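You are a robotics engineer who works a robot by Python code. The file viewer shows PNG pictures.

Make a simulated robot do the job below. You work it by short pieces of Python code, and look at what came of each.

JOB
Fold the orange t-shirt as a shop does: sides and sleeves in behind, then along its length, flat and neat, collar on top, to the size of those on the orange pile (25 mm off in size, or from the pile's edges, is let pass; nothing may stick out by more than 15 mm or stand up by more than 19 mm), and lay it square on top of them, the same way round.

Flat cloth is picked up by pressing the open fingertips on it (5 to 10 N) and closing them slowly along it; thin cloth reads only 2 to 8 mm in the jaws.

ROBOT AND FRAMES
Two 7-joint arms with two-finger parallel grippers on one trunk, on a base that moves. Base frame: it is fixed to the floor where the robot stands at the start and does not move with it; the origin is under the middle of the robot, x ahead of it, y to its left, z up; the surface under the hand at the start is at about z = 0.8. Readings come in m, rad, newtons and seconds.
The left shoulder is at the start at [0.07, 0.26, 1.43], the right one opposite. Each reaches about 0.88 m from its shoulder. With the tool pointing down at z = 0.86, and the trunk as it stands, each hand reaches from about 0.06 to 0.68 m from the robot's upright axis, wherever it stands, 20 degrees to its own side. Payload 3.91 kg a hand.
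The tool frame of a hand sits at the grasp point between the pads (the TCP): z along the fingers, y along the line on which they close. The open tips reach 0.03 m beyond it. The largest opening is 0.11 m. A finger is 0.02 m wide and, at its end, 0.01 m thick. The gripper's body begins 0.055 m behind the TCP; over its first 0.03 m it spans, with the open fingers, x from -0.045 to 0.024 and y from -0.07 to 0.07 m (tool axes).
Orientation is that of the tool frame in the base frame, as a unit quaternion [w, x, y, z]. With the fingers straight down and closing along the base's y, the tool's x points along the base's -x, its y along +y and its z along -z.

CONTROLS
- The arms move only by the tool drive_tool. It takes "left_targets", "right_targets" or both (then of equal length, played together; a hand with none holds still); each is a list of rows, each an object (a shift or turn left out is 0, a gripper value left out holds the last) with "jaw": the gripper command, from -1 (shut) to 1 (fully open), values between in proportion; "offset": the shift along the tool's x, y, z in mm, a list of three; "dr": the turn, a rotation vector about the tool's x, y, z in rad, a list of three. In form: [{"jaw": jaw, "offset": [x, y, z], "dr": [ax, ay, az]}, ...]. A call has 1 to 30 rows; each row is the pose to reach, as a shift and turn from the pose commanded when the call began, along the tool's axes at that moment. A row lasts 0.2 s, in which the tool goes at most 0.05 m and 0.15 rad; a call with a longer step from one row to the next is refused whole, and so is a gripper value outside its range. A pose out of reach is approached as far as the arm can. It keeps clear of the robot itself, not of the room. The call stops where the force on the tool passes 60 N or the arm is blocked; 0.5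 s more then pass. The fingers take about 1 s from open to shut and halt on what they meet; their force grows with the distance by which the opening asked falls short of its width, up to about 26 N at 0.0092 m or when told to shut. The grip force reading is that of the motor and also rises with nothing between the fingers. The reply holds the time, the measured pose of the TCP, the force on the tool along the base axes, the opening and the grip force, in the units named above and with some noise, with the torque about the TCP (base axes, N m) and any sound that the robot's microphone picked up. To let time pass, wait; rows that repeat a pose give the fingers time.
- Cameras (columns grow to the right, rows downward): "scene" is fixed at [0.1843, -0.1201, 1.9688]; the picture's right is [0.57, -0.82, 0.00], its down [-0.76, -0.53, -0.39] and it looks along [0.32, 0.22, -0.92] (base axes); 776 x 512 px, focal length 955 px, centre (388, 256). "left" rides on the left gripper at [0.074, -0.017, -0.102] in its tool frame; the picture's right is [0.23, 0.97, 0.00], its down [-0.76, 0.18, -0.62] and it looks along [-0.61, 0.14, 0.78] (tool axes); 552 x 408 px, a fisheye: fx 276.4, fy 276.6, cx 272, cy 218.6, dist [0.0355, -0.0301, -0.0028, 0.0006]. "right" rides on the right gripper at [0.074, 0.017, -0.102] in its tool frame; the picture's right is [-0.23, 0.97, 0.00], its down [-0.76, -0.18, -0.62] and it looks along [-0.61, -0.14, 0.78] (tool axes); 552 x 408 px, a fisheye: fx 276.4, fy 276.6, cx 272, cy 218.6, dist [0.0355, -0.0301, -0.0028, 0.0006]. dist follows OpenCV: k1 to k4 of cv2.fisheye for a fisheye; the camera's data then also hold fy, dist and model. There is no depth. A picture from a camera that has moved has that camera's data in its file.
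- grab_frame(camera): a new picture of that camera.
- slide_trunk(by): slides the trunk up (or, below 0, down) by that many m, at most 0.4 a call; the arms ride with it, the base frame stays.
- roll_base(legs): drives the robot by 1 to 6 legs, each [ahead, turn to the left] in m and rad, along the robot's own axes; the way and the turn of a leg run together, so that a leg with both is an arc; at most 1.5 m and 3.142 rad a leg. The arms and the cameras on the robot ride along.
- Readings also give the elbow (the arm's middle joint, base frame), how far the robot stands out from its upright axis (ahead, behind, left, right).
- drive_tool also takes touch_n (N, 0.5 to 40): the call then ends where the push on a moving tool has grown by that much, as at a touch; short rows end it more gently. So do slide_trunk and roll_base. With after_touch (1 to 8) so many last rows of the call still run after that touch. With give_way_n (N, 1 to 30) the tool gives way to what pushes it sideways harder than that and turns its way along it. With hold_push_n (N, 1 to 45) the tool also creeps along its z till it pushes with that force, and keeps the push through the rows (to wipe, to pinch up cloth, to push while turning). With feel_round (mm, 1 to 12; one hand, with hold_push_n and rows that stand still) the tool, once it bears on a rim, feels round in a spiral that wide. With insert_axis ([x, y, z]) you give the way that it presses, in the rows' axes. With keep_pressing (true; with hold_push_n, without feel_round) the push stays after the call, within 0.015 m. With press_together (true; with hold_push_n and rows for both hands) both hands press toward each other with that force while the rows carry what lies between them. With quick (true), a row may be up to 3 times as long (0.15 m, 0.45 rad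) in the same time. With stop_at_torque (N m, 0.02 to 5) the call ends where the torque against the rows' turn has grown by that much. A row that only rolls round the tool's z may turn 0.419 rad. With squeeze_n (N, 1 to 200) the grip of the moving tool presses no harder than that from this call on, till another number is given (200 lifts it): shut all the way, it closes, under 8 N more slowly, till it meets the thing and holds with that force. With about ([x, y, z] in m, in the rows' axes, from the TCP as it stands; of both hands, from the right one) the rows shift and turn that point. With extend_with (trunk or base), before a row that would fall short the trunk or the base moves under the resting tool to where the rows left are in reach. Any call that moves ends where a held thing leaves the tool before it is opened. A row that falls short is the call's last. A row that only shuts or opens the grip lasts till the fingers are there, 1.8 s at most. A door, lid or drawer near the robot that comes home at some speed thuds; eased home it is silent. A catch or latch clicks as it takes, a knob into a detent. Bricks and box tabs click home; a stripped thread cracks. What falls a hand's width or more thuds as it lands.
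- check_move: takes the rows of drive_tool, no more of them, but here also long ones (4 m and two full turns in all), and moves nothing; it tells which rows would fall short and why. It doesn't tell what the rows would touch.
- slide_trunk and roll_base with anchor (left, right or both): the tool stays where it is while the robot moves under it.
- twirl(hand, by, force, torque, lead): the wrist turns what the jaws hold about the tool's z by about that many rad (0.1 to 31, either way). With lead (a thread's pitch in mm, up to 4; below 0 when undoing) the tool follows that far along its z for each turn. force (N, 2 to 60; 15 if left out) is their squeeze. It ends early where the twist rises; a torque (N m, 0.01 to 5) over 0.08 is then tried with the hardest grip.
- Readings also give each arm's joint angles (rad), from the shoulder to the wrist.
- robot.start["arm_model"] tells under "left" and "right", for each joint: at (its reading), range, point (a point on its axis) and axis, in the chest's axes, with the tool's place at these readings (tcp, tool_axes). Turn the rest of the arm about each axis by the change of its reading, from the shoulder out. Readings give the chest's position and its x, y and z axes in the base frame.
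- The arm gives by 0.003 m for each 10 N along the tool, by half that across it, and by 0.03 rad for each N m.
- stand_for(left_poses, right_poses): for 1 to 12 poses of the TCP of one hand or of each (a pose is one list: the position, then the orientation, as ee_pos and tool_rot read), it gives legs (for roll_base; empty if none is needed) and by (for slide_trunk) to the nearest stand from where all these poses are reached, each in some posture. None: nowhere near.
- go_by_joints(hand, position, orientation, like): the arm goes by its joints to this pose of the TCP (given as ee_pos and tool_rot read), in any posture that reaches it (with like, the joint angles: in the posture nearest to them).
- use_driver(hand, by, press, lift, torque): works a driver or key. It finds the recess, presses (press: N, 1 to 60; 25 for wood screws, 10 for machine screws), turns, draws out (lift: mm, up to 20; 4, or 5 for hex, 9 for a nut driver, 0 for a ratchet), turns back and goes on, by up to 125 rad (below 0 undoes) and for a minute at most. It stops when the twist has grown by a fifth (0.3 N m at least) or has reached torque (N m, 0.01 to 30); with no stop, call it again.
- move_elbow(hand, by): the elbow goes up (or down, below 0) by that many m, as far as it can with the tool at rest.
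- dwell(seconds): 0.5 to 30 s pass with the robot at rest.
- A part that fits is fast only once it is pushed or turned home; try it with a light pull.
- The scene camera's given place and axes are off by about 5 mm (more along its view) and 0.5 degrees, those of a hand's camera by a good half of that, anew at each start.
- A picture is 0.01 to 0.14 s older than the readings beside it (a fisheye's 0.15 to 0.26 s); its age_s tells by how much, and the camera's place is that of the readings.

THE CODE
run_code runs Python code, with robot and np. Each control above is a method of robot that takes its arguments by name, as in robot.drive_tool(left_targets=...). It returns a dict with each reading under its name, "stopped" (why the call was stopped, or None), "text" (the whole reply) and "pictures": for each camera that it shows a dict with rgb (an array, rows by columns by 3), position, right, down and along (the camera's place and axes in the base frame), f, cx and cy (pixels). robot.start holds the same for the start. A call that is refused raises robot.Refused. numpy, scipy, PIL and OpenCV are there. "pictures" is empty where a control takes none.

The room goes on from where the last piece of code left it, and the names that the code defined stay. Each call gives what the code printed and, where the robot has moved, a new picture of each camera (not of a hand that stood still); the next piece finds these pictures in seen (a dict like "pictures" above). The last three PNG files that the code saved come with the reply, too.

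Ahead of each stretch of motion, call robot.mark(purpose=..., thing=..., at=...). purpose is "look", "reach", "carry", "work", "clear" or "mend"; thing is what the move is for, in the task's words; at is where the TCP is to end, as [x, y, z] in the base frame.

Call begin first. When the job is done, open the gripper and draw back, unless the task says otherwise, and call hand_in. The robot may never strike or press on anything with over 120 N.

Request:
begin()

```text
The code runs in /workdir/runs/start0.
time_s: 0.0
left_ee_pos: [0.4623, 0.3376, 1.1088]
left_tool_rot: [-0.001, -0.001, 1.0, 0.001]
left_wrist_force: [0.0, 0.0, 0.0]
left_moment: [0.0, 0.0, 0.0]
left_finger_gap: 0.11
left_finger_force: 0.0
left_joint angles: [1.665, 0.85, -1.93, 1.972, -1.281, -0.054, 2.676]
left_elbow: [0.342, 0.525, 1.445]
right_ee_pos: [0.6263, -0.093, 1.0723]
right_tool_rot: [0.0, -0.001, 1.0, 0.0]
right_wrist_force: [0.0, 0.0, 0.0]
right_moment: [0.0, 0.0, 0.0]
right_finger_gap: 0.11
right_finger_force: 0.0
right_joint angles: [0.731, -0.218, -0.14, 1.196, -0.176, -1.955, 0.412]
right_elbow: [0.339, -0.174, 1.176]
trunk travel left (down, up): [-0.94, 0.0]
robot x, y, heading: [0.0028, -0.0019, 0.002]
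stands out: [0.68, 0.28, 0.6, 0.33]
chest position: [0.0003, 0.0002, 1.4299]
chest axes: [[1.0, 0.0, -0.0002], [0.0, 1.0, -0.0002], [0.0002, 0.0002, 1.0]]
at 0 s; pictures: scene, right, left
```

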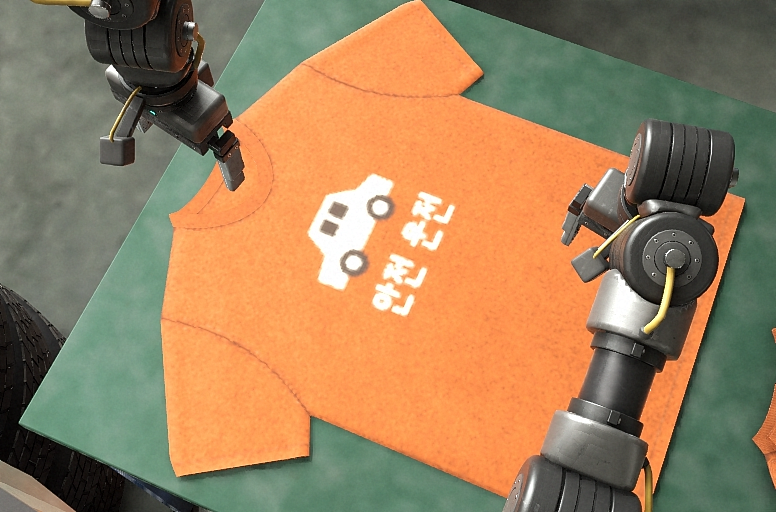

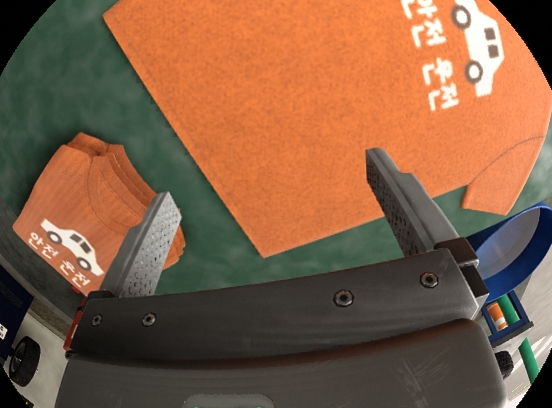

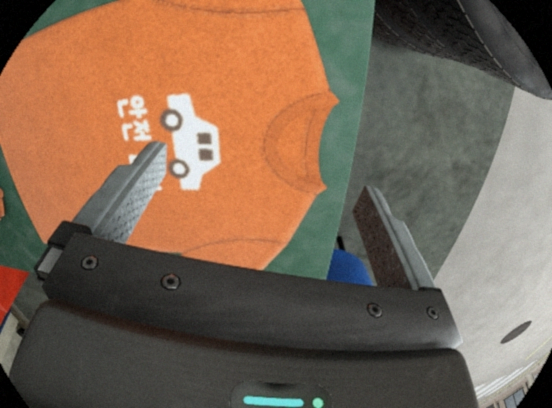

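```python
import numpy as np, cv2
from PIL import Image
S=robot.start
print(S.keys())
for k,v in S['pictures'].items():
    print(k,{a:(b if a!='rgb' else b.shape) for a,b in v.items()})
print({k:v for k,v in S.items() if k not in('pictures','text')})
```

```text
dict_keys(['stopped', 'text', 'time_s', 'left_ee_pos', 'left_tool_rot', 'left_wrist_force', 'left_moment', 'left_finger_gap', 'left_finger_force', 'left_joint angles', 'left_elbow', 'right_ee_pos', 'right_tool_rot', 'right_wrist_force', 'right_moment', 'right_finger_gap', 'right_finger_force', 'right_joint angles', 'right_elbow', 'trunk travel left (down, up)', 'robot x, y, heading', 'stands out', 'chest position', 'chest axes', 'pictures', 'arm_model'])
scene {'position': array([ 0.1843, -0.1201,  1.9688]), 'right': array([ 0.5728, -0.8197,  0.    ]), 'down': array([-0.7559, -0.5282, -0.3868]), 'along': array([ 0.317 ,  0.2215, -0.9222]), 'f': 955.4, 'cx': 388.0, 'cy': 256.0, 'age_s': 0.131, 'rgb': (512, 776, 3)}
right {'position': array([ 0.5532, -0.0763,  1.1747]), 'right': array([0.2257, 0.9742, 0.0022]), 'down': array([ 0.7624, -0.178 ,  0.6222]), 'along': array([ 0.6064, -0.1387, -0.7829]), 'f': 276.4, 'cx': 272.0, 'cy': 218.6, 'fy': 276.6, 'dist': array([ 0.0355, -0.0301, -0.0028,  0.0006]), 'model': 'fisheye', 'age_s': 0.224, 'rgb': (408, 552, 3)}
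left {'position': array([0.3881, 0.3202, 1.2111]), 'right': array([-0.2288,  0.9734,  0.0032]), 'down': array([0.7632, 0.1772, 0.6214]), 'along': array([ 0.6044,  0.1446, -0.7835]), 'f': 276.4, 'cx': 272.0, 'cy': 218.6, 'fy': 276.6, 'dist': array([ 0.0355, -0.0301, -0.0028,  0.0006]), 'model': 'fisheye', 'age_s': 0.176, 'rgb': (408, 552, 3)}
{'stopped': None, 'time_s': 0.0, 'left_ee_pos': [0.4623, 0.3376, 1.1088], 'left_tool_rot': [-0.001, -0.001, 1.0, 0.001], 'left_wrist_force': [0.0, 0.0, 0.0], 'left_moment': [0.0, 0.0, 0.0], 'left_finger_gap': 0.11, 'left_finger_force': 0.0, 'left_joint angles': [1.665, 0.85, -1.93, 1.972, -1.281, -0.054, 2.676], 'left_elbow': [0.342, 0.525, 1.445], 'right_ee_pos': [0.6263, -0.093, 1.0723], 'right_tool_rot': [0.0, -0.001, 1.0, 0.0], 'right_wrist_force': [0.0, 0.0, 0.0], 'right_moment': [0.0, 0.0, 0.0], 'right_finger_gap': 0.11, 'right_finger_force': 0.0, 'right_joint angles': [0.731, -0.218, -0.14, 1.196, -0.176, -1.955, 0.412], 'right_elbow': [0.339, -0.174, 1.176], 'trunk travel left (down, up)': [-0.94, 0.0], 'robot x, y, heading': [0.0028, -0.0019, 0.002], 'stands out': [0.68, 0.28, 0.6, 0.33], 'chest position': [0.0003, 0.0002, 1.4299], 'chest axes': [[1.0, 0.0, -0.0002], [0.0, 1.0, -0.0002], [0.0002, 0.0002, 1.0]], 'arm_model': {'left': {'at': [1.66435, 0.84945, -1.93016, 1.97205, -1.28194, -0.05393, 2.67524], 'range': [[-1.15192, 2.96706], [-0.40143, 2.56563], [-2.56563, 2.56563], [0.03491, 2.51327], [-1.46608, 1.46608], [-2.00713, 2.00713], [-3.00197, 3.00197]], 'point': [[0.0697, 0.1875, 0.0001], [0.0697, 0.2599, 0.0001], [0.1444, 0.3451, 0.0072], [0.3412, 0.5249, 0.0148], [0.4658, 0.3387, -0.0533], [0.462, 0.3369, -0.1307], [0.462, 0.337, -0.1857]], 'axis': [[0.0, -1.0, -0.0002], [-0.0937, -0.0002, 0.9956], [-0.6575, -0.7509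, -0.062], [-0.1753, 0.2325, -0.9567], [-0.8915, -0.4498, 0.054], [-0.4504, 0.8928, 0.0017], [0.0009, -0.0014, 1.0]], 'slides': [False, False, False, False, False, False, False], 'tcp': [0.4619, 0.3372, -0.3207], 'tool_axes': [[-1.0, -0.0009, 0.0009], [-0.0009, 1.0, 0.0014], [-0.0009, 0.0014, -1.0]]}, 'right': {'at': [0.73182, -0.21729, -0.13893, 1.19485, -0.17645, -1.95442, 0.41155], 'range': [[-1.15192, 2.96706], [-0.40143, 2.56563], [-2.56563, 2.56563], [0.03491, 2.51327], [-1.46608, 1.46608], [-2.00713, 2.00713], [-3.00197, 3.00197]], 'point': [[0.0697, -0.1881, 0.0001], [0.0697, -0.2604, 0.0], [0.1438, -0.2359, -0.0824], [0.3389, -0.1746, -0.2536], [0.5599, -0.1223, -0.1965], [0.6257, -0.0935, -0.1674], [0.6258, -0.0935, -0.2224]], 'axis': [[0.0, -1.0, -0.0002], [-0.7438, 0.0001, -0.6684], [0.6527, 0.2158, -0.7263], [0.2458, -0.9671, -0.0664], [0.344, 0.1511, -0.9267], [0.401, -0.9161, -0.0005], [0.0011, 0.001, -1.0]], 'slides': [False, False, False, False, False, False, False], 'tcp': [0.6259, -0.0933, -0.3574], 'tool_axes': [[-1.0, -0.001, -0.0011], [-0.001, 1.0, 0.001], [0.0011, 0.001, -1.0]]}}}
at 0 s; pictures: none, as the robot has not moved
```

```python
def proj(p,P):
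    P=np.asarray(P,float); d=P-p['position']
    x=d@p['right']; y=d@p['down']; z=d@p['along']
    if p.get('model')=='fisheye':
        r=np.hypot(x,y); th=np.arctan2(r,z); k=p['dist']
        td=th*(1+k[0]*th**2+k[1]*th**4+k[2]*th**6+k[3]*th**8)
        s=td/np.maximum(r,1e-9)
        u=p['cx']+p['f']*x*s; v=p['cy']+p['fy']*y*s
        bad=th>1.45
        u=np.where(bad,-1e3,u)
        return np.stack([u,v],-1)
    return np.stack([p['cx']+p['f']*x/z,p['cy']+p['f']*y/z],-1)
def ray(p,u,v):
    if p.get('model')=='fisheye':
        a=(u-p['cx'])/p['f']; b=(v-p['cy'])/p['fy']; td=np.hypot(a,b); th=td; k=p['dist']
        for i in range(30):
            th=th-(th*(1+k[0]*th**2+k[1]*th**4+k[2]*th**6+k[3]*th**8)-td)/(1+3*k[0]*th**2+5*k[1]*th**4+7*k[2]*th**6+9*k[3]*th**8)
        s=np.sin(th)/max(td,1e-9)
        d=a*s*p['right']+b*s*p['down']+np.cos(th)*p['along']
    else:
        d=(u-p['cx'])/p['f']*p['right']+(v-p['cy'])/p['f']*p['down']+p['along']
    return d/np.linalg.norm(d)
def onz(p,u,v,z=0.8):
    d=ray(p,u,v); t=(z-p['position'][2])/d[2]
    return p['position']+t*d
def tri(obs):
    A=np.zeros((3,3)); b=np.zeros(3)
    for p,u,v in obs:
        d=ray(p,u,v); M=np.eye(3)-np.outer(d,d); A+=M; b+=M@p['position']
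    X=np.linalg.solve(A,b)
    return X,[np.round(proj(p,X)-[u,v],1) for p,u,v in obs]
def ortho(p,z=0.8,x0=0.1,x1=1.1,y0=-0.8,y1=0.6,res=0.0015,grid=0.1,name=None):
    # picture: up = +x, left=+y
    xs=np.arange(x1,x0,-res); ys=np.arange(y1,y0,-res)
    X,Y=np.meshgrid(xs,ys,indexing='ij')
    uv=proj(p,np.stack([X,Y,np.full_like(X,z)],-1)).astype(np.float32)
    im=cv2.remap(np.ascontiguousarray(p['rgb']),uv[...,0],uv[...,1],cv2.INTER_CUBIC)
    if grid:
        ov=im.copy()
        for x in np.arange(np.ceil(x0/grid)*grid,x1,grid):
            r=int(round((x1-x)/res)); cv2.line(ov,(0,r),(im.shape[1],r),(255,255,255),1)
        for y in np.arange(np.ceil(y0/grid)*grid,y1,grid):
            c=int(round((y1-y)/res)); cv2.line(ov,(c,0),(c,im.shape[0]),(255,255,255),1)
        im=cv2.addWeighted(im,0.7,ov,0.3,0)
        for x in np.arange(np.ceil(x0/grid)*grid,x1,grid):
            r=int(round((x1-x)/res)); cv2.putText(im,'%.2f'%x,(2,r-2),0,0.4,(0,255,255),1)
        for y in np.arange(np.ceil(y0/grid)*grid,y1,grid):
            c=int(round((y1-y)/res)); cv2.putText(im,'%.2f'%y,(c+2,12),0,0.4,(0,255,255),1)
    if name: Image.fromarray(im).save(name)
    return im
P0=S['pictures']
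for k in P0: ortho(P0[k],name='o_%s.png'%k)
```

```text
at 0 s; pictures: o_scene.png, o_right.png, o_left.png
```

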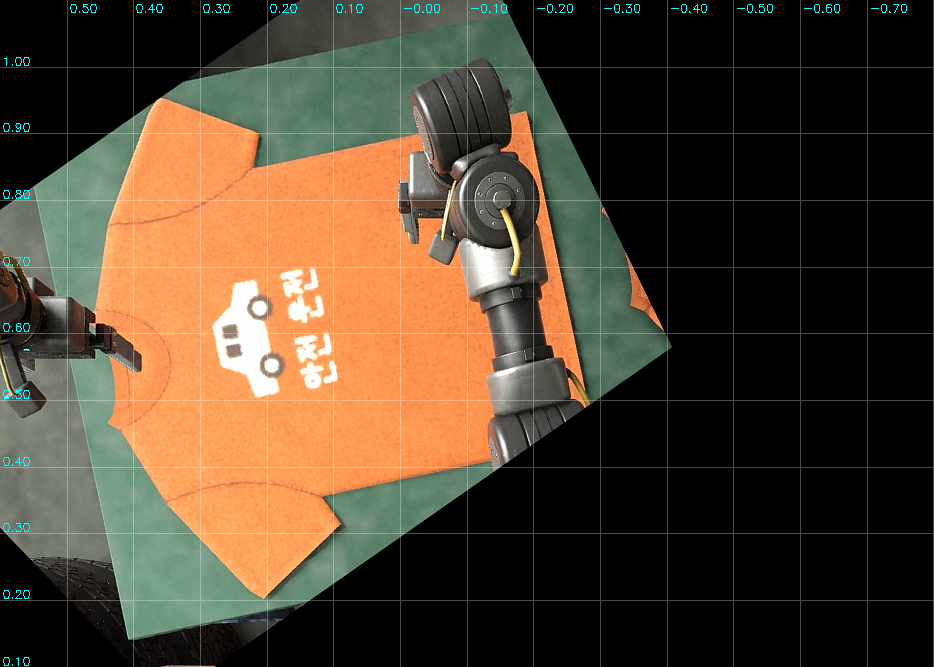

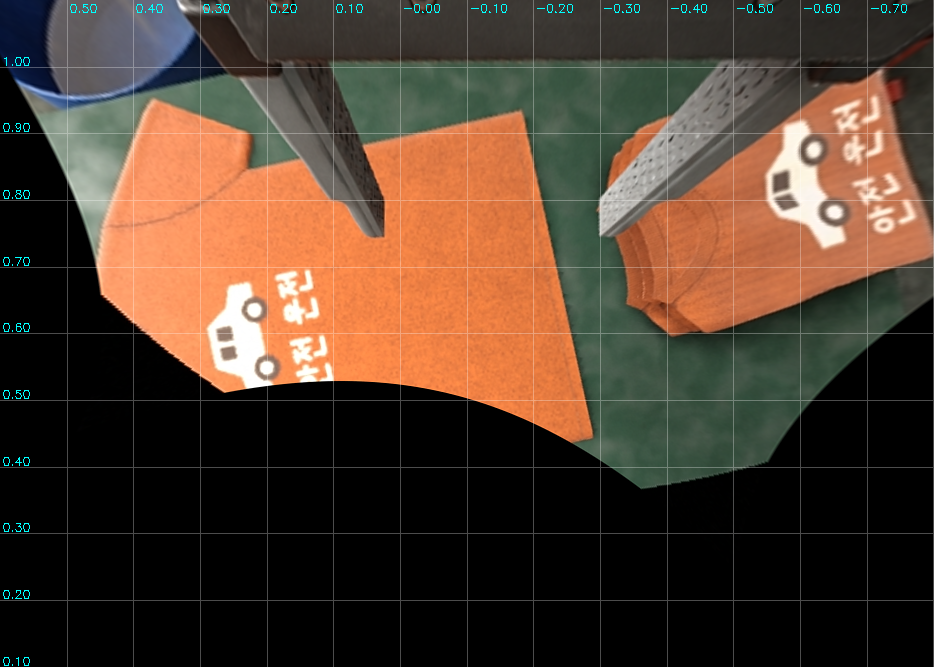

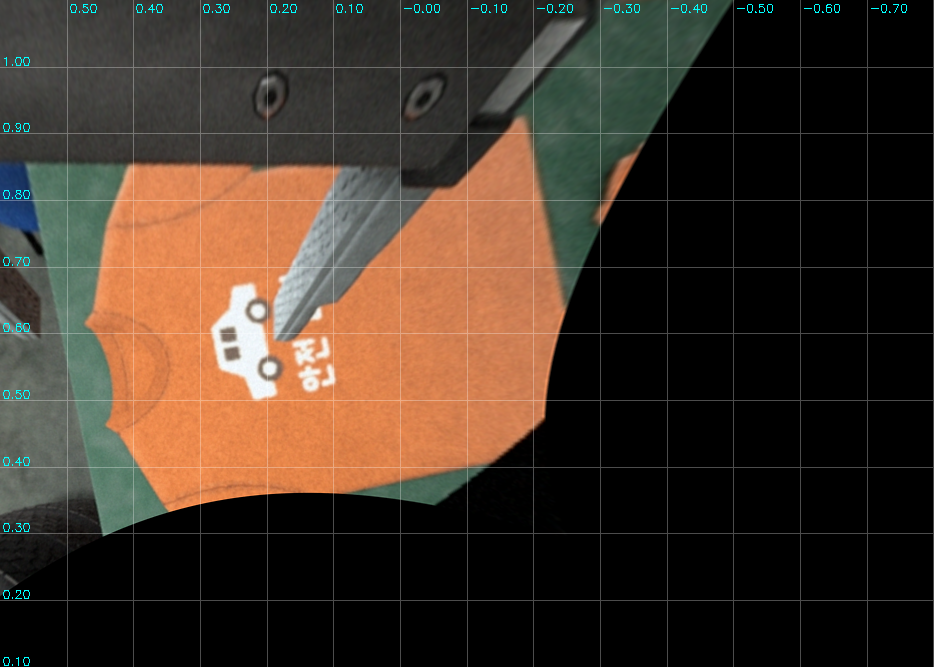

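```python
def crop(p,u0,v0,u1,v1,s=4,name='c.png'):
    im=p['rgb'][v0:v1,u0:u1]
    im=cv2.resize(im,None,fx=s,fy=s,interpolation=cv2.INTER_CUBIC)
    for u in range((u0//20+1)*20,u1,20):
        c=int((u-u0+0.5)*s); cv2.line(im,(c,0),(c,8),(0,255,255),1); cv2.putText(im,str(u),(c-10,20),0,0.35,(0,255,255),1)
    for v in range((v0//20+1)*20,v1,20):
        c=int((v-v0+0.5)*s); cv2.line(im,(0,c),(8,c),(0,255,255),1); cv2.putText(im,str(v),(10,c+4),0,0.35,(0,255,255),1)
    Image.fromarray(im).save(name)
crop(P0['right'],0,110,210,320,5,'c1.png')
crop(P0['scene'],0,0,776,512,2,'c2.png')
crop(P0['right'],0,0,552,408,2,'c3.png')
```

```text
at 0 s; pictures: c1.png, c2.png, c3.png
```

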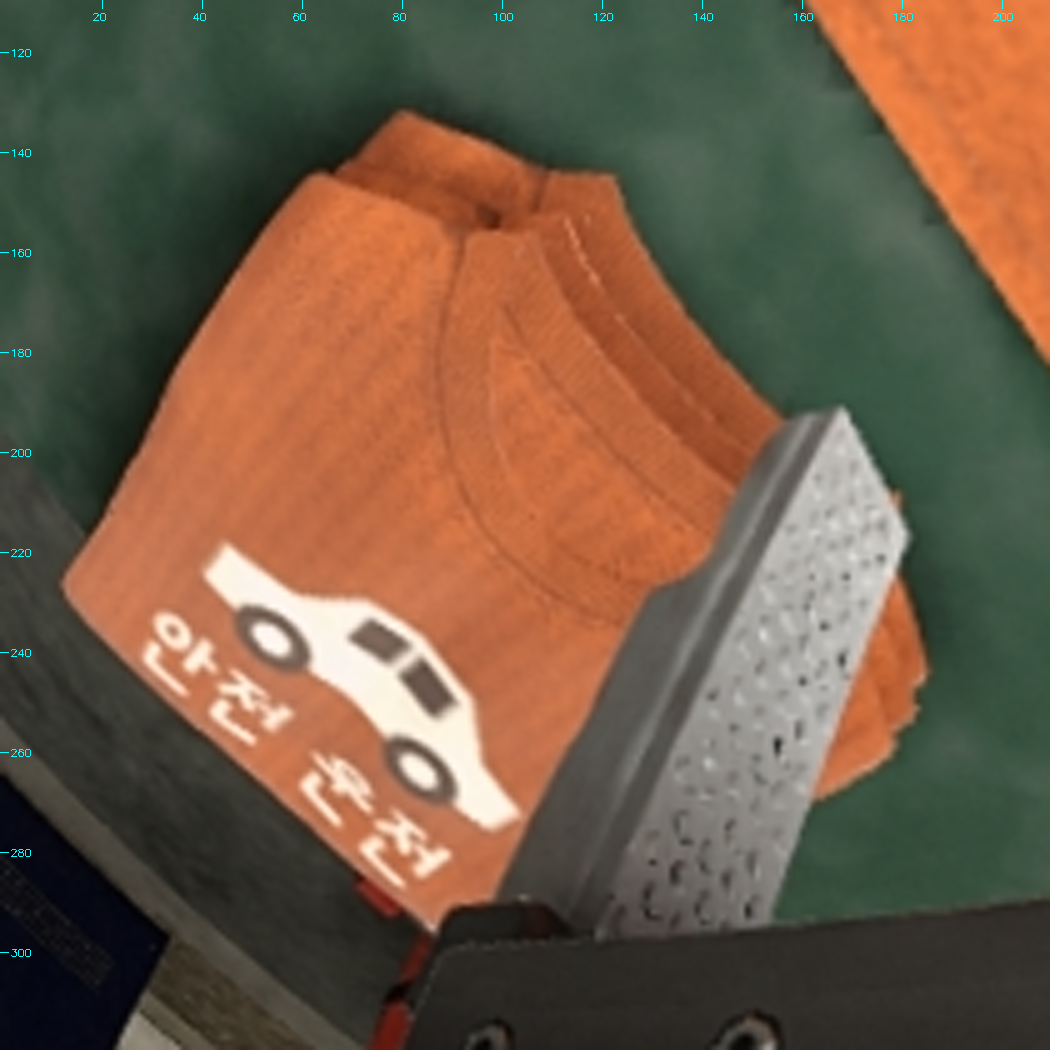

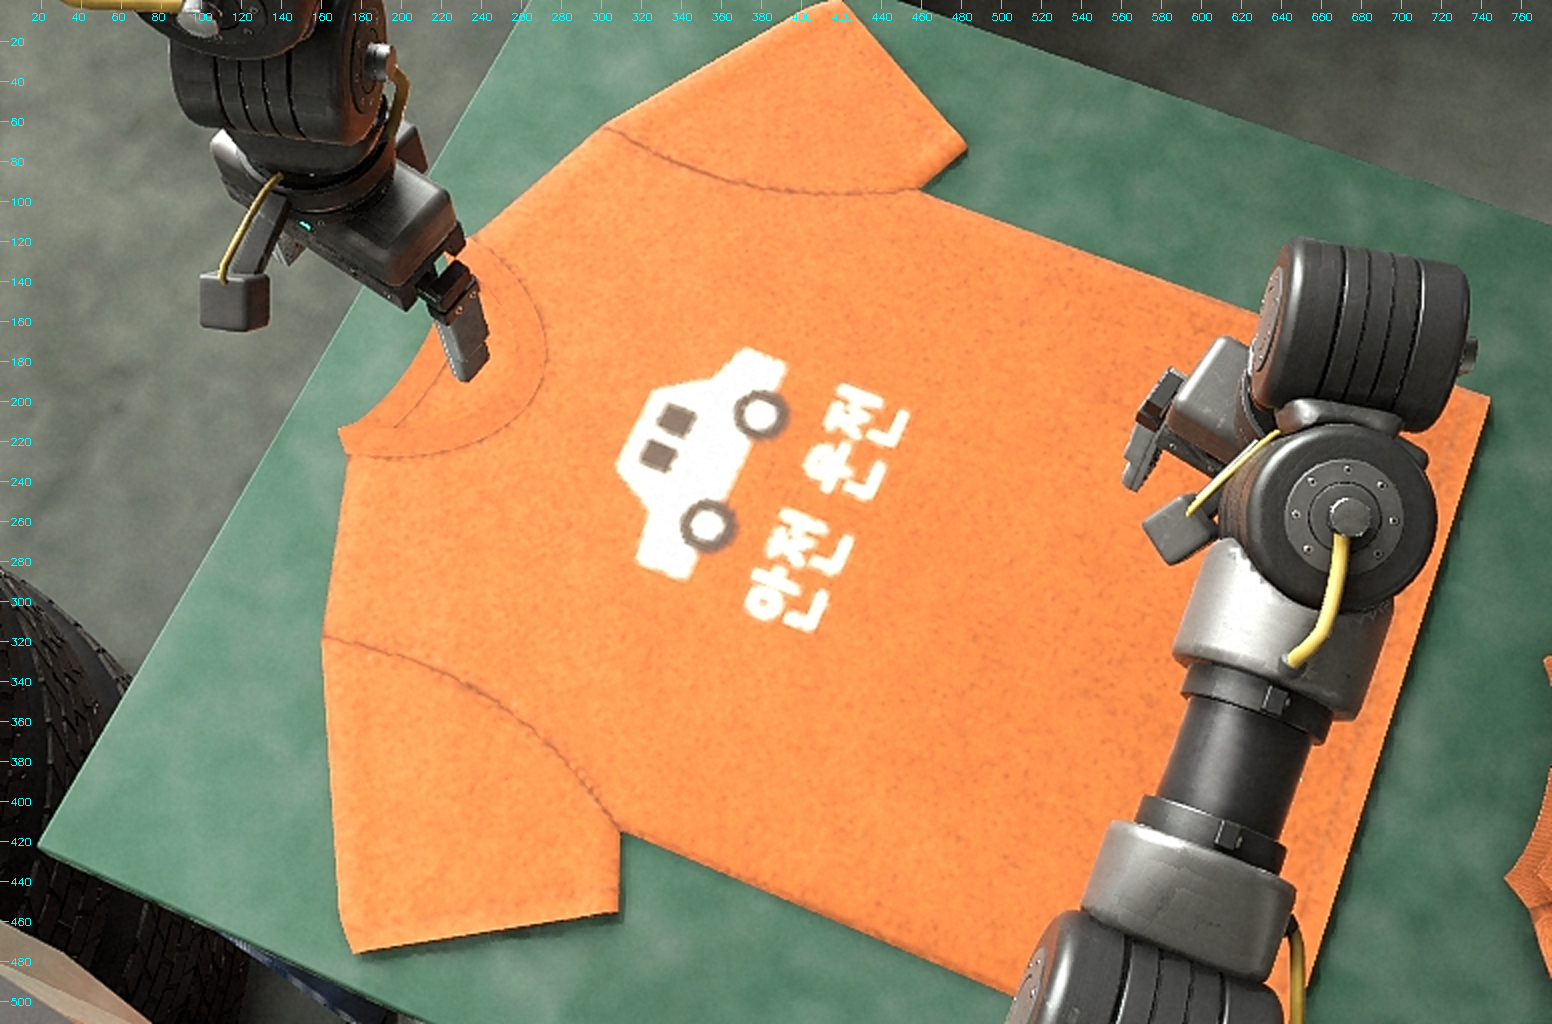

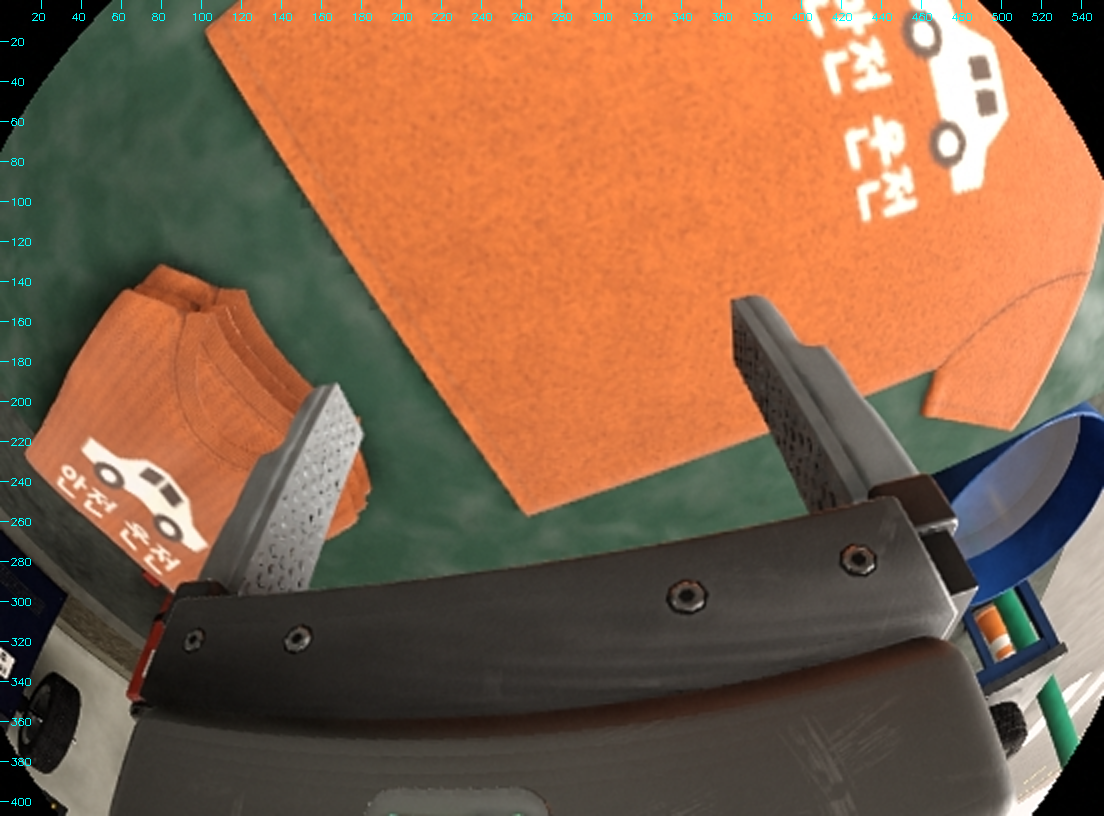

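```python
crop(P0['scene'],290,160,470,330,5,'c1.png')
crop(P0['right'],390,0,552,230,4,'c2.png')
crop(P0['left'],100,70,360,220,4,'c3.png')
def blob(p,u,v,r):
    im=p['rgb'].astype(float); yy,xx=np.mgrid[:im.shape[0],:im.shape[1]]
    for i in range(5):
        m=((xx-u)**2+(yy-v)**2<r*r)*np.clip(im[...,2]-150,0,None)
        u,v=(m*xx).sum()/m.sum(),(m*yy).sum()/m.sum()
    return u,v
w1=[(P0['scene'],*blob(P0['scene'],354,262,9)),(P0['right'],*blob(P0['right'],460,16,7)),(P0['left'],*blob(P0['left'],171,119,7))]
w2=[(P0['scene'],*blob(P0['scene'],380,206,9)),(P0['right'],*blob(P0['right'],473,71,7)),(P0['left'],*blob(P0['left'],178,168,7))]
for w in (w1,w2):
    print([np.round(o[1:],1) for o in w]); print(tri(w)); print('hands',tri(w[1:])); print([np.round(onz(*o),4) for o in w])
```

```text
[array([353.1, 262.2]), array([461.4,  16.5]), array([171.5, 119.9])]
(array([0.5492164 , 0.19565508, 0.80281489]), [array([-2.8,  0.1]), array([-1.4, -0.1]), array([-1.1,  1.4])])
hands (array([0.54790659, 0.19764955, 0.80288113]), [array([-0.4, -0.8]), array([0.2, 0.8])])
[array([0.5523, 0.1934, 0.8   ]), array([0.549 , 0.2004, 0.8   ]), array([0.5478, 0.1964, 0.8   ])]
[array([379.6, 207. ]), array([473.7,  71.4]), array([178.6, 168.3])]
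(array([0.63490628, 0.21331244, 0.80332637]), [array([-2.8,  0.2]), array([-1.5, -0.1]), array([-0.9,  1.4])])
hands (array([0.63342875, 0.21518994, 0.80363604]), [array([-0.5, -0.9]), array([0.1, 0.9])])
[array([0.6386, 0.2112, 0.8   ]), array([0.6357, 0.219 , 0.8   ]), array([0.6339, 0.214 , 0.8   ])]
at 0 s; pictures: c1.png, c2.png, c3.png
```

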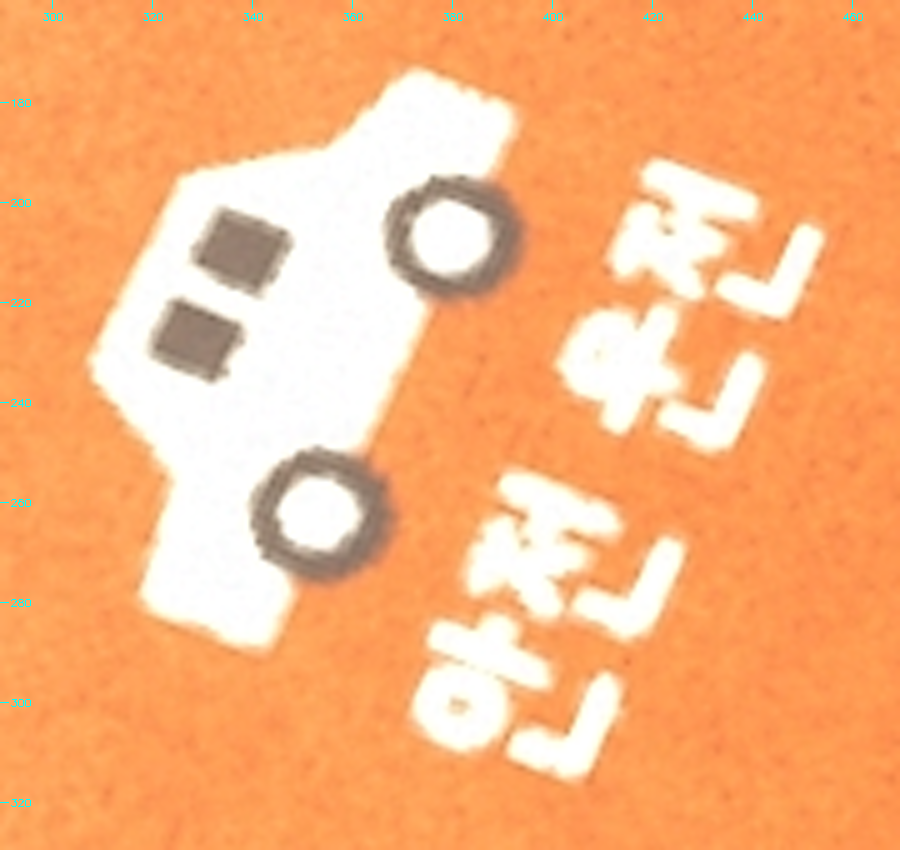

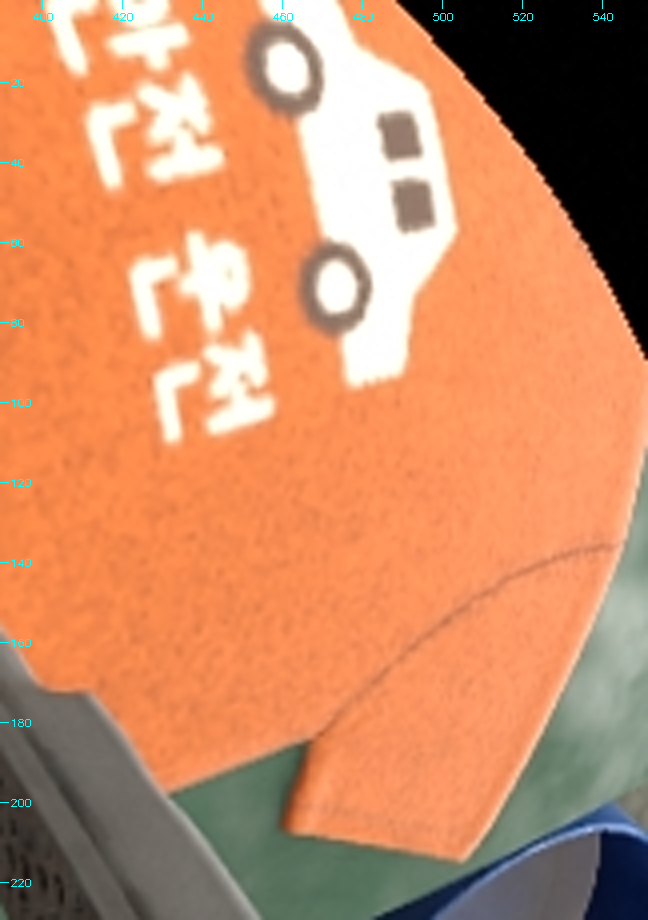

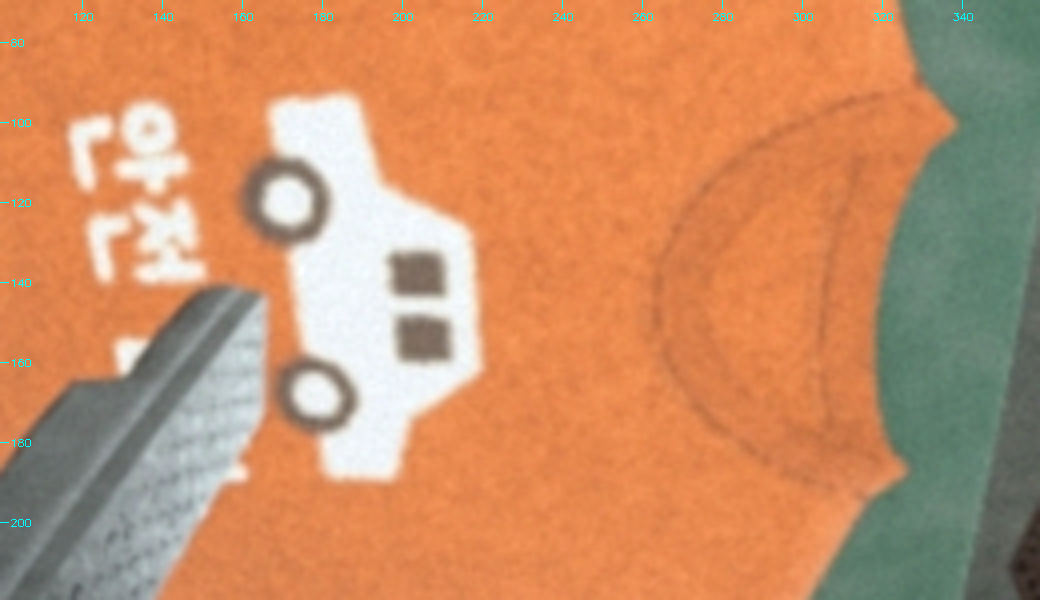

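```python
ZC=0.803
sc=P0['scene']; rc=P0['right']; lc=P0['left']
SOFF=np.array([-0.003,0.004,0])
pts={}
for n,(u,v) in dict(colN=(168.5,214),shN=(160.5,318),slN1=(176,476),slN2=(309,455),armN=(310,415),hemF=(744.5,198),armF=(460,95),slF2=(483,73),slF1=(418,-1),shF=(302,63),tabC=(19,422),tabL=(265,0),tabN=(200,503),tabF1=(450,0),tabF2=(775,112),sideN=(505,497),hemM=(654,495)).items():
    pts['s_'+n]=onz(sc,u,v,ZC)+SOFF
for n,(u,v) in dict(hemN=(102,16),hemF=(263,257),armF=(467.5,183.5),slF2=(460,207),slF1=(505,214)).items():
    pts['r_'+n]=onz(rc,u,v,ZC)
for n,(u,v) in dict(colN=(338.5,100.5),colF=(326,186.5)).items():
    pts['l_'+n]=onz(lc,u,v,ZC)
cm=(pts['l_colN']+pts['l_colF'])/2; hm=(pts['r_hemN']+pts['r_hemF'])/2
A=(hm-cm); L=np.linalg.norm(A); A/=L; B=np.array([-A[1],A[0],0]); O=cm.copy(); O[2]=0
print('O',O,'A',A,'B',B,'L',L,np.degrees(np.arctan2(B[1],B[0])))
def sw(P): return np.array([(P-O)@A,(P-O)@B,P[2]])
def W(s,w,z): return O+s*A+w*B+np.array([0,0,z])
for n,P in pts.items(): print(n,np.round(P[:2],3),np.round(sw(P)[:2],3))
print('robot',sw(np.zeros(3)))
pw=[blob(rc,53.5,237,3.5),blob(rc,83.5,263.5,3.5)]
d0=np.linalg.norm(tri(w1[1:])[0]-tri(w2[1:])[0]); print('wheel',d0,pw)
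for z in (0.82,0.83,0.84,0.85,0.86):
    a,b=[onz(rc,*q,z) for q in pw]; print(z,np.linalg.norm(a-b))
def orthoS(p,z=ZC,s0=-0.1,s1=1.3,w0=-0.45,w1=0.45,res=0.0012,grid=0.05,name=None):
    ss=np.arange(s0,s1,res); ws=np.arange(w1,w0,-res)
    Wg,Sg=np.meshgrid(ws,ss,indexing='ij')
    P=O+Sg[...,None]*A+Wg[...,None]*B+np.array([0,0,z])
    if p.get('model')!='fisheye': P=P-SOFF
    uv=proj(p,P).astype(np.float32)
    im=cv2.remap(np.ascontiguousarray(p['rgb']),uv[...,0],uv[...,1],cv2.INTER_CUBIC)
    if grid:
        ov=im.copy()
        gs=np.arange(np.ceil(s0/grid-1e-6)*grid,s1,grid); gw=np.arange(np.ceil(w0/grid-1e-6)*grid,w1,grid)
        for x in gw:
            r=int(round((w1-x)/res)); cv2.line(ov,(0,r),(im.shape[1],r),(255,255,255),1)
        for y in gs:
            c=int(round((y-s0)/res)); cv2.line(ov,(c,0),(c,im.shape[0]),(255,255,255),1)
        im=cv2.addWeighted(im,0.75,ov,0.25,0)
        for x in gw:
            r=int(round((w1-x)/res)); cv2.putText(im,'%.2f'%x,(2,r-2),0,0.35,(0,255,255),1)
        for y in gs:
            c=int(round((y-s0)/res)); cv2.putText(im,'%.2f'%y,(c+2,12),0,0.35,(0,255,255),1)
    if name: Image.fromarray(im).save(name)
    return im
orthoS(sc,name='c1.png'); orthoS(rc,0.84,0.7,1.25,-0.3,0.3,0.0006,name='c2.png');
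```

```text
O [0.53672092 0.45599777 0.        ] A [ 0.21475955 -0.97666695  0.        ] B [0.97666695 0.21475955 0.        ] L 0.7065952710978126 12.401421149541891
s_colN [0.463 0.442] [-0.002 -0.075]
s_shN [0.343 0.355] [ 0.058 -0.211]
s_slN1 [0.2   0.209] [ 0.169 -0.382]
s_slN2 [0.312 0.092] [ 0.307 -0.298]
s_armN [0.352 0.121] [ 0.288 -0.252]
s_hemF [ 0.929 -0.184] [0.709 0.246]
s_armF [0.845 0.222] [0.294 0.25 ]
s_slF2 [0.894 0.215] [0.312 0.298]
s_slF1 [0.948 0.365] [0.177 0.383]
s_shF [0.759 0.439] [0.064 0.213]
s_tabC [0.139 0.41 ] [-0.04  -0.398]
s_tabL [0.816 0.551] [-0.033  0.293]
s_tabN [0.191 0.165] [ 0.21 -0.4 ]
s_tabF1 [0.974 0.325] [0.222 0.399]
s_tabF2 [ 1.076 -0.158] [0.715 0.395]
s_sideN [ 0.406 -0.13 ] [ 0.544 -0.254]
s_hemM [ 0.51  -0.275] [ 0.708 -0.183]
r_hemN [ 0.447 -0.288] [ 0.707 -0.247]
r_hemF [ 0.93  -0.181] [0.706 0.247]
r_armF [0.843 0.227] [0.289 0.25 ]
r_slF2 [0.896 0.221] [0.307 0.301]
r_slF1 [0.946 0.365] [0.177 0.38 ]
l_colN [0.462 0.441] [-0.001 -0.076]
l_colF [0.612 0.471] [0.001 0.076]
robot [ 0.33009201 -0.62212746  0.        ]
wheel 0.08730564355927922 [(np.float64(53.835216572504706), np.float64(237.3997175141243)), (np.float64(83.39976825028968), np.float64(263.82387022016223))]
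0.82 0.09345502038465016
0.83 0.09082025803943862
0.84 0.08818549569422719
0.85 0.08555073334901563
0.86 0.08291597100380427
at 0 s; pictures: c1.png, c2.png
```

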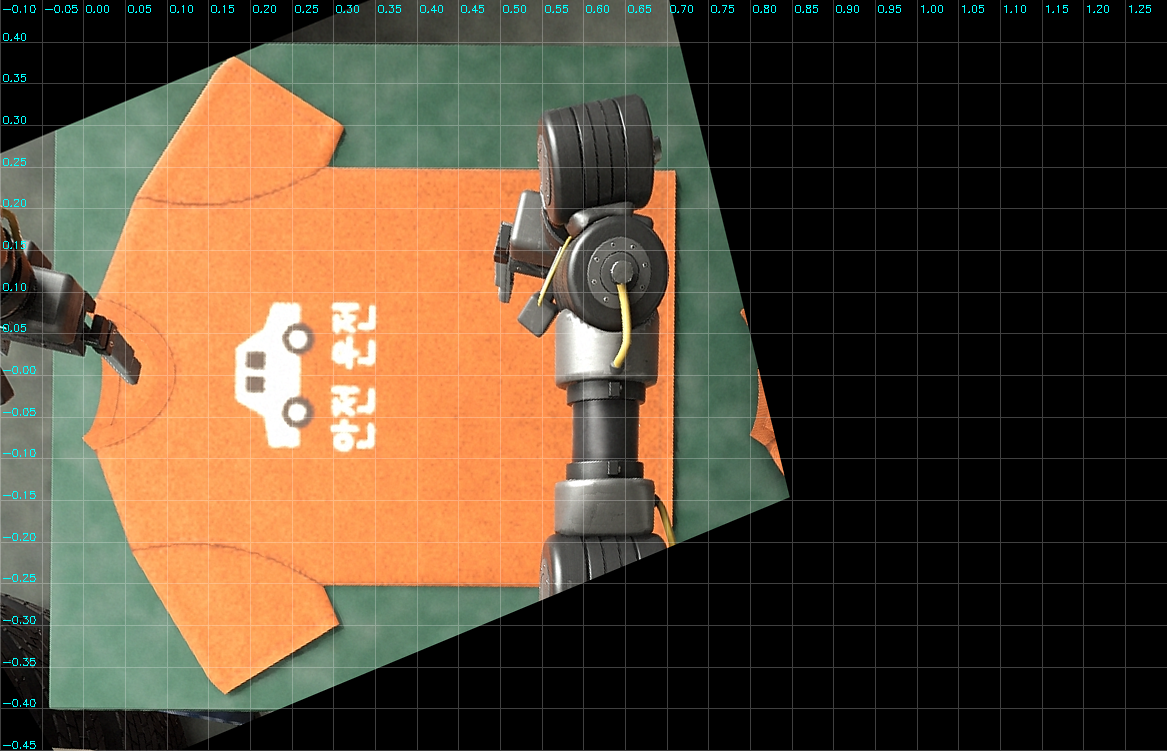

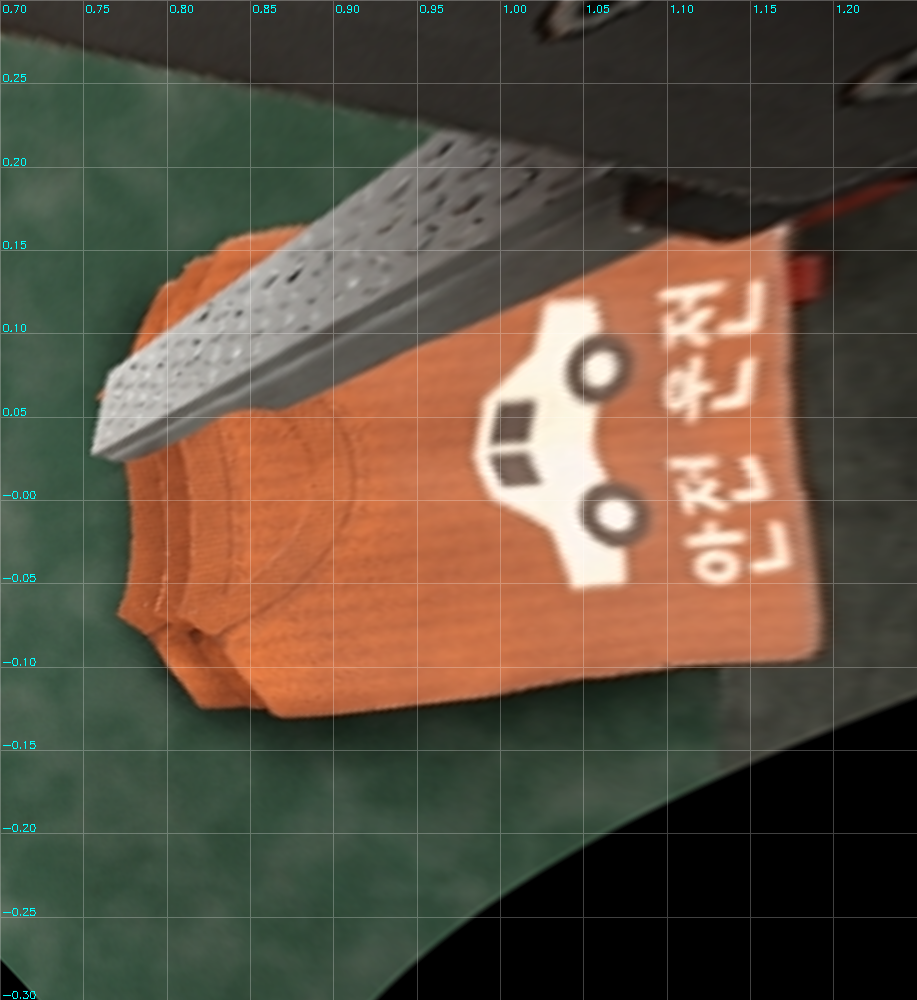

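```python
from scipy.spatial.transform import Rotation as Rot, Slerp
from scipy.optimize import least_squares
AM=S['arm_model']
def q2R(q): return Rot.from_quat([q[1],q[2],q[3],q[0]]).as_matrix()
def R2q(R):
    q=Rot.from_matrix(R).as_quat(); return [q[3],q[0],q[1],q[2]]
def fk(h,q):
    m=AM[h]; R=np.eye(3); t=np.zeros(3); js=[]
    for i in range(7):
        p=np.array(m['point'][i]); a=np.array(m['axis'][i]); a=a/np.linalg.norm(a)
        js.append(R@p+t)
        Ri=Rot.from_rotvec(a*(q[i]-m['at'][i])).as_matrix()
        t=t+R@(p-Ri@p); R=R@Ri
    return R@np.array(m['tcp'])+t, R@np.array(m['tool_axes']).T, js
def Rz(a): return Rot.from_rotvec([0,0,a]).as_matrix()
def ik(h,P,R,base=(0,0,0),zc=1.43,q0=None):
    m=AM[h]; Rb=Rz(base[2]); Pl=Rb.T@(P-np.array([base[0],base[1],zc])); Rl=Rb.T@R
    rg=np.array(m['range']); q0=np.array(m['at'] if q0 is None else q0)
    q0=np.clip(q0,rg[:,0]+0.031,rg[:,1]-0.031)
    def f(q):
        p,r,_=fk(h,q); return np.r_[p-Pl,0.2*Rot.from_matrix(r@Rl.T).as_rotvec(),0.002*(q-q0)]
    s=least_squares(f,q0,bounds=(rg[:,0]+0.03,rg[:,1]-0.03))
    return s.x,np.linalg.norm(s.fun[:6])
Z=np.array([0,0,1.])
def Rtool(xdir,tilt_axis=None,tilt=0):
    x=xdir/np.linalg.norm(xdir); z=-Z; y=np.cross(z,x); R=np.stack([x,y,z],1)
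    if tilt_axis is not None: R=Rot.from_rotvec(tilt_axis*tilt).as_matrix()@R
    return R
Rs=Rtool(-A)
print('tilt +0.5 about A, fingers point', Rtool(-A,A,0.5)[:,2]@B)
for base in [(0,0,0),(0,0,0.216)]:
  for zc in (1.43,1.28,1.2):
    print(base,zc)
    for h,s in (('left',0.06),('right',0.685)):
        q=None; out=[]
        for w,z,t in [(-0.143,0.83,0),(0.04,1.11,0),(-0.29,0.84,0.6),(-0.014,0.83,0),(-0.28,1.11,0),(-0.03,0.84,-0.35),(-0.03,0.84,-0.6)]:
            q,e=ik(h,W(s,w,z),Rtool(-A,A,t),base,zc,q); out.append('%.0f(e%.2f)'%(e*1000,q[3]))
        print('  ',h,out)
crop(sc,0,400,260,512,5,'c1.png')
```

```text
tilt +0.5 about A, fingers point 0.47942553860420295
(0, 0, 0) 1.43
   left ['0(e1.50)', '0(e1.37)', '0(e1.86)', '0(e0.92)', '29(e2.48)', '5(e0.34)', '44(e0.37)']
   right ['0(e1.02)', '0(e0.65)', '0(e1.74)', '30(e0.18)', '201(e0.06)', '59(e0.18)', '92(e0.18)']
(0, 0, 0) 1.28
   left ['0(e1.91)', '0(e1.34)', '0(e2.45)', '0(e1.37)', '54(e2.48)', '0(e1.14)', '11(e0.57)']
   right ['0(e1.52)', '0(e0.41)', '0(e2.21)', '0(e0.59)', '266(e0.06)', '8(e0.18)', '42(e0.18)']
(0, 0, 0) 1.2
   left ['0(e2.07)', '0(e1.27)', '58(e2.48)', '32(e1.66)', '262(e2.48)', '95(e1.42)', '53(e0.06)']
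   right ['35(e1.71)', '0(e0.22)', '260(e0.06)', '0(e0.63)', '291(e0.06)', '0(e0.18)', '23(e0.18)']
(0, 0, 0.216) 1.43
   left ['0(e1.30)', '0(e1.07)', '0(e1.84)', '1(e0.36)', '0(e2.45)', '38(e0.32)', '76(e0.36)']
   right ['0(e1.27)', '2(e1.13)', '0(e1.82)', '0(e0.47)', '241(e0.06)', '24(e0.18)', '58(e0.18)']
(0, 0, 0.216) 1.28
   left ['0(e1.72)', '0(e1.05)', '0(e2.37)', '0(e1.11)', '14(e2.48)', '1(e0.56)', '41(e0.53)']
   right ['3(e1.74)', '22(e0.06)', '241(e0.06)', '22(e0.06)', '1(e2.48)', '4(e0.52)', '43(e0.55)']
(0, 0, 0.216) 1.2
   left ['0(e1.87)', '0(e0.99)', '33(e2.48)', '0(e1.32)', '1(e2.48)', '0(e0.92)', '32(e0.62)']
   right ['48(e1.94)', '37(e0.06)', '283(e0.06)', '30(e0.76)', '342(e0.06)', '4(e0.06)', '4(e0.06)']
at 0 s; pictures: c1.png
```

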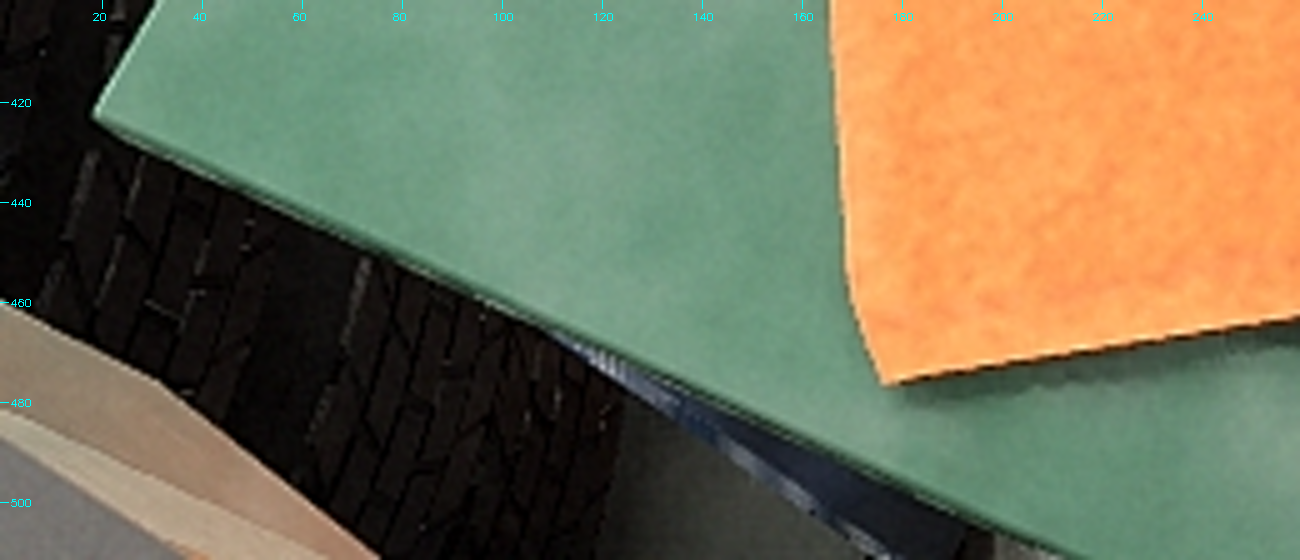

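```python
def pose(P,R): return list(map(float,P))+list(map(float,R2q(R)))
keys=[(-0.143,0.83,0),(0.03,1.09,0),(-0.30,0.84,0.5),(-0.02,0.83,0),(-0.26,1.07,0),(-0.04,0.84,-0.2)]
r=robot.stand_for(left_poses=[pose(W(0.06,w,z),Rtool(-A,A,t)) for w,z,t in keys],right_poses=[pose(W(0.685,w,z),Rtool(-A,A,t)) for w,z,t in keys])
print(r)
rng=np.random.default_rng(0)
def ikm(h,P,R,base,zc,n=8):
    rg=np.array(AM[h]['range']); best=None
    for i in range(n):
        q0=None if i==0 else rg[:,0]+(0.15+0.7*rng.random(7))*(rg[:,1]-rg[:,0])
        q,e=ik(h,P,R,base,zc,q0)
        if best is None or e<best[1]: best=(q,e)
        if e<5e-4: break
    return best
for base in [(0,0,0),(0,0,0.216)]:
  for zc in (1.35,1.30):
    print(base,zc)
    for h,s in (('left',0.06),('right',0.685)):
        out=[]
        for w,z,t in keys:
            q,e=ikm(h,W(s,w,z),Rtool(-A,A,t),base,zc,4); out.append('%.0f(e%.2f)'%(e*1000,q[3]))
        print('  ',h,out)
```

```text
{'stopped': None, 'text': 'legs: [[0.0, -0.983], [0.2704, 0.0], [0.0, 0.983]]\nby: -0.2', 'legs': [[0.0, -0.983], [0.2704, 0.0], [0.0, 0.983]], 'by': -0.2, 'pictures': {}}
(0, 0, 0) 1.35
   left ['0(e1.74)', '0(e1.44)', '0(e2.22)', '0(e1.27)', '25(e2.48)', '0(e1.19)']
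   right ['0(e1.33)', '0(e0.85)', '0(e2.03)', '0(e0.48)', '0(e2.18)', '2(e0.20)']
(0, 0, 0) 1.3
   left ['0(e1.87)', '0(e1.44)', '0(e2.41)', '0(e1.40)', '34(e2.48)', '0(e1.32)']
   right ['0(e1.47)', '0(e0.44)', '0(e2.18)', '0(e0.76)', '13(e2.22)', '0(e0.61)']
(0, 0, 0.216) 1.35
   left ['0(e1.55)', '0(e1.19)', '0(e2.17)', '0(e0.99)', '0(e2.45)', '0(e0.83)']
   right ['0(e1.55)', '40(e1.19)', '0(e2.09)', '0(e0.97)', '91(e2.48)', '0(e0.88)']
(0, 0, 0.216) 1.3
   left ['0(e1.68)', '0(e1.20)', '1(e2.33)', '0(e1.14)', '0(e2.48)', '0(e1.03)']
   right ['0(e1.69)', '63(e1.15)', '0(e2.28)', '0(e1.14)', '123(e2.48)', '0(e1.06)']
at 0 s; pictures: scene
```

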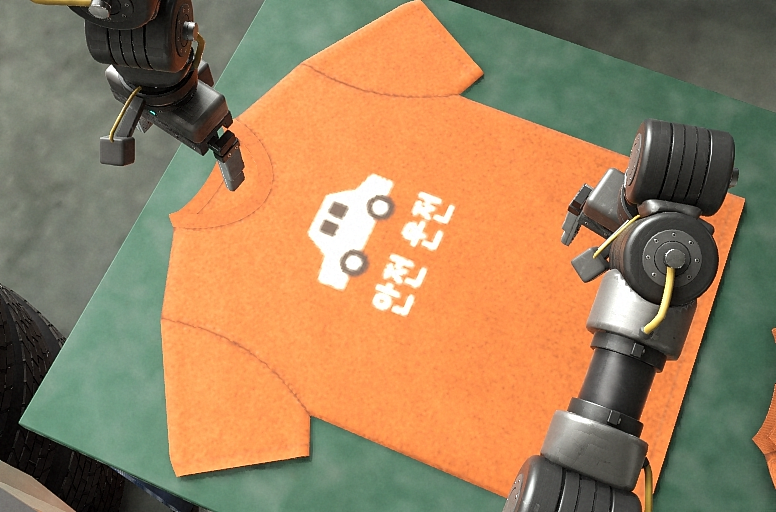

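```python
HANDS=('left','right')
last=S
cmd={h:(np.array(S[h+'_ee_pos']),q2R(S[h+'_tool_rot'])) for h in HANDS}
def jaw(g): return float(np.clip(g/0.055-1,-1,1))
def mkrows(h,path):
    P0_,R0=cmd[h]; rows=[]
    for P,R,g in path:
        r={'offset':[float(x) for x in R0.T@(P-P0_)*1000],'dr':[float(x) for x in Rot.from_matrix(R0.T@R).as_rotvec()]}
        if g is not None: r['jaw']=jaw(g)
        rows.append(r)
    return rows
def check(paths):
    return robot.check_move(**{h+'_targets':mkrows(h,p) for h,p in paths.items()})['text']
keys=[(-0.143,0.9,0),(-0.143,0.83,0),(0.03,1.09,0.2),(-0.31,0.84,0.5),(-0.31,0.9,0.5),(-0.025,0.9,0),(-0.025,0.83,0),(-0.27,1.07,-0.2),(-0.05,0.84,0)]
print(check({h:[(W(s,w,z),Rtool(-A,A,t),None) for w,z,t in keys] for h,s in (('left',0.06),('right',0.685))}))
```

```text
right hand would fall short: row 7, 8, 9 (row 7: the arm is stretched; short by 0.051 m and 0.0 rad; the last pose is in reach with the trunk moved by -0.1 m; with extend_with the robot looks for a place from which the rows are in reach)
at 0 s; pictures: scene
```

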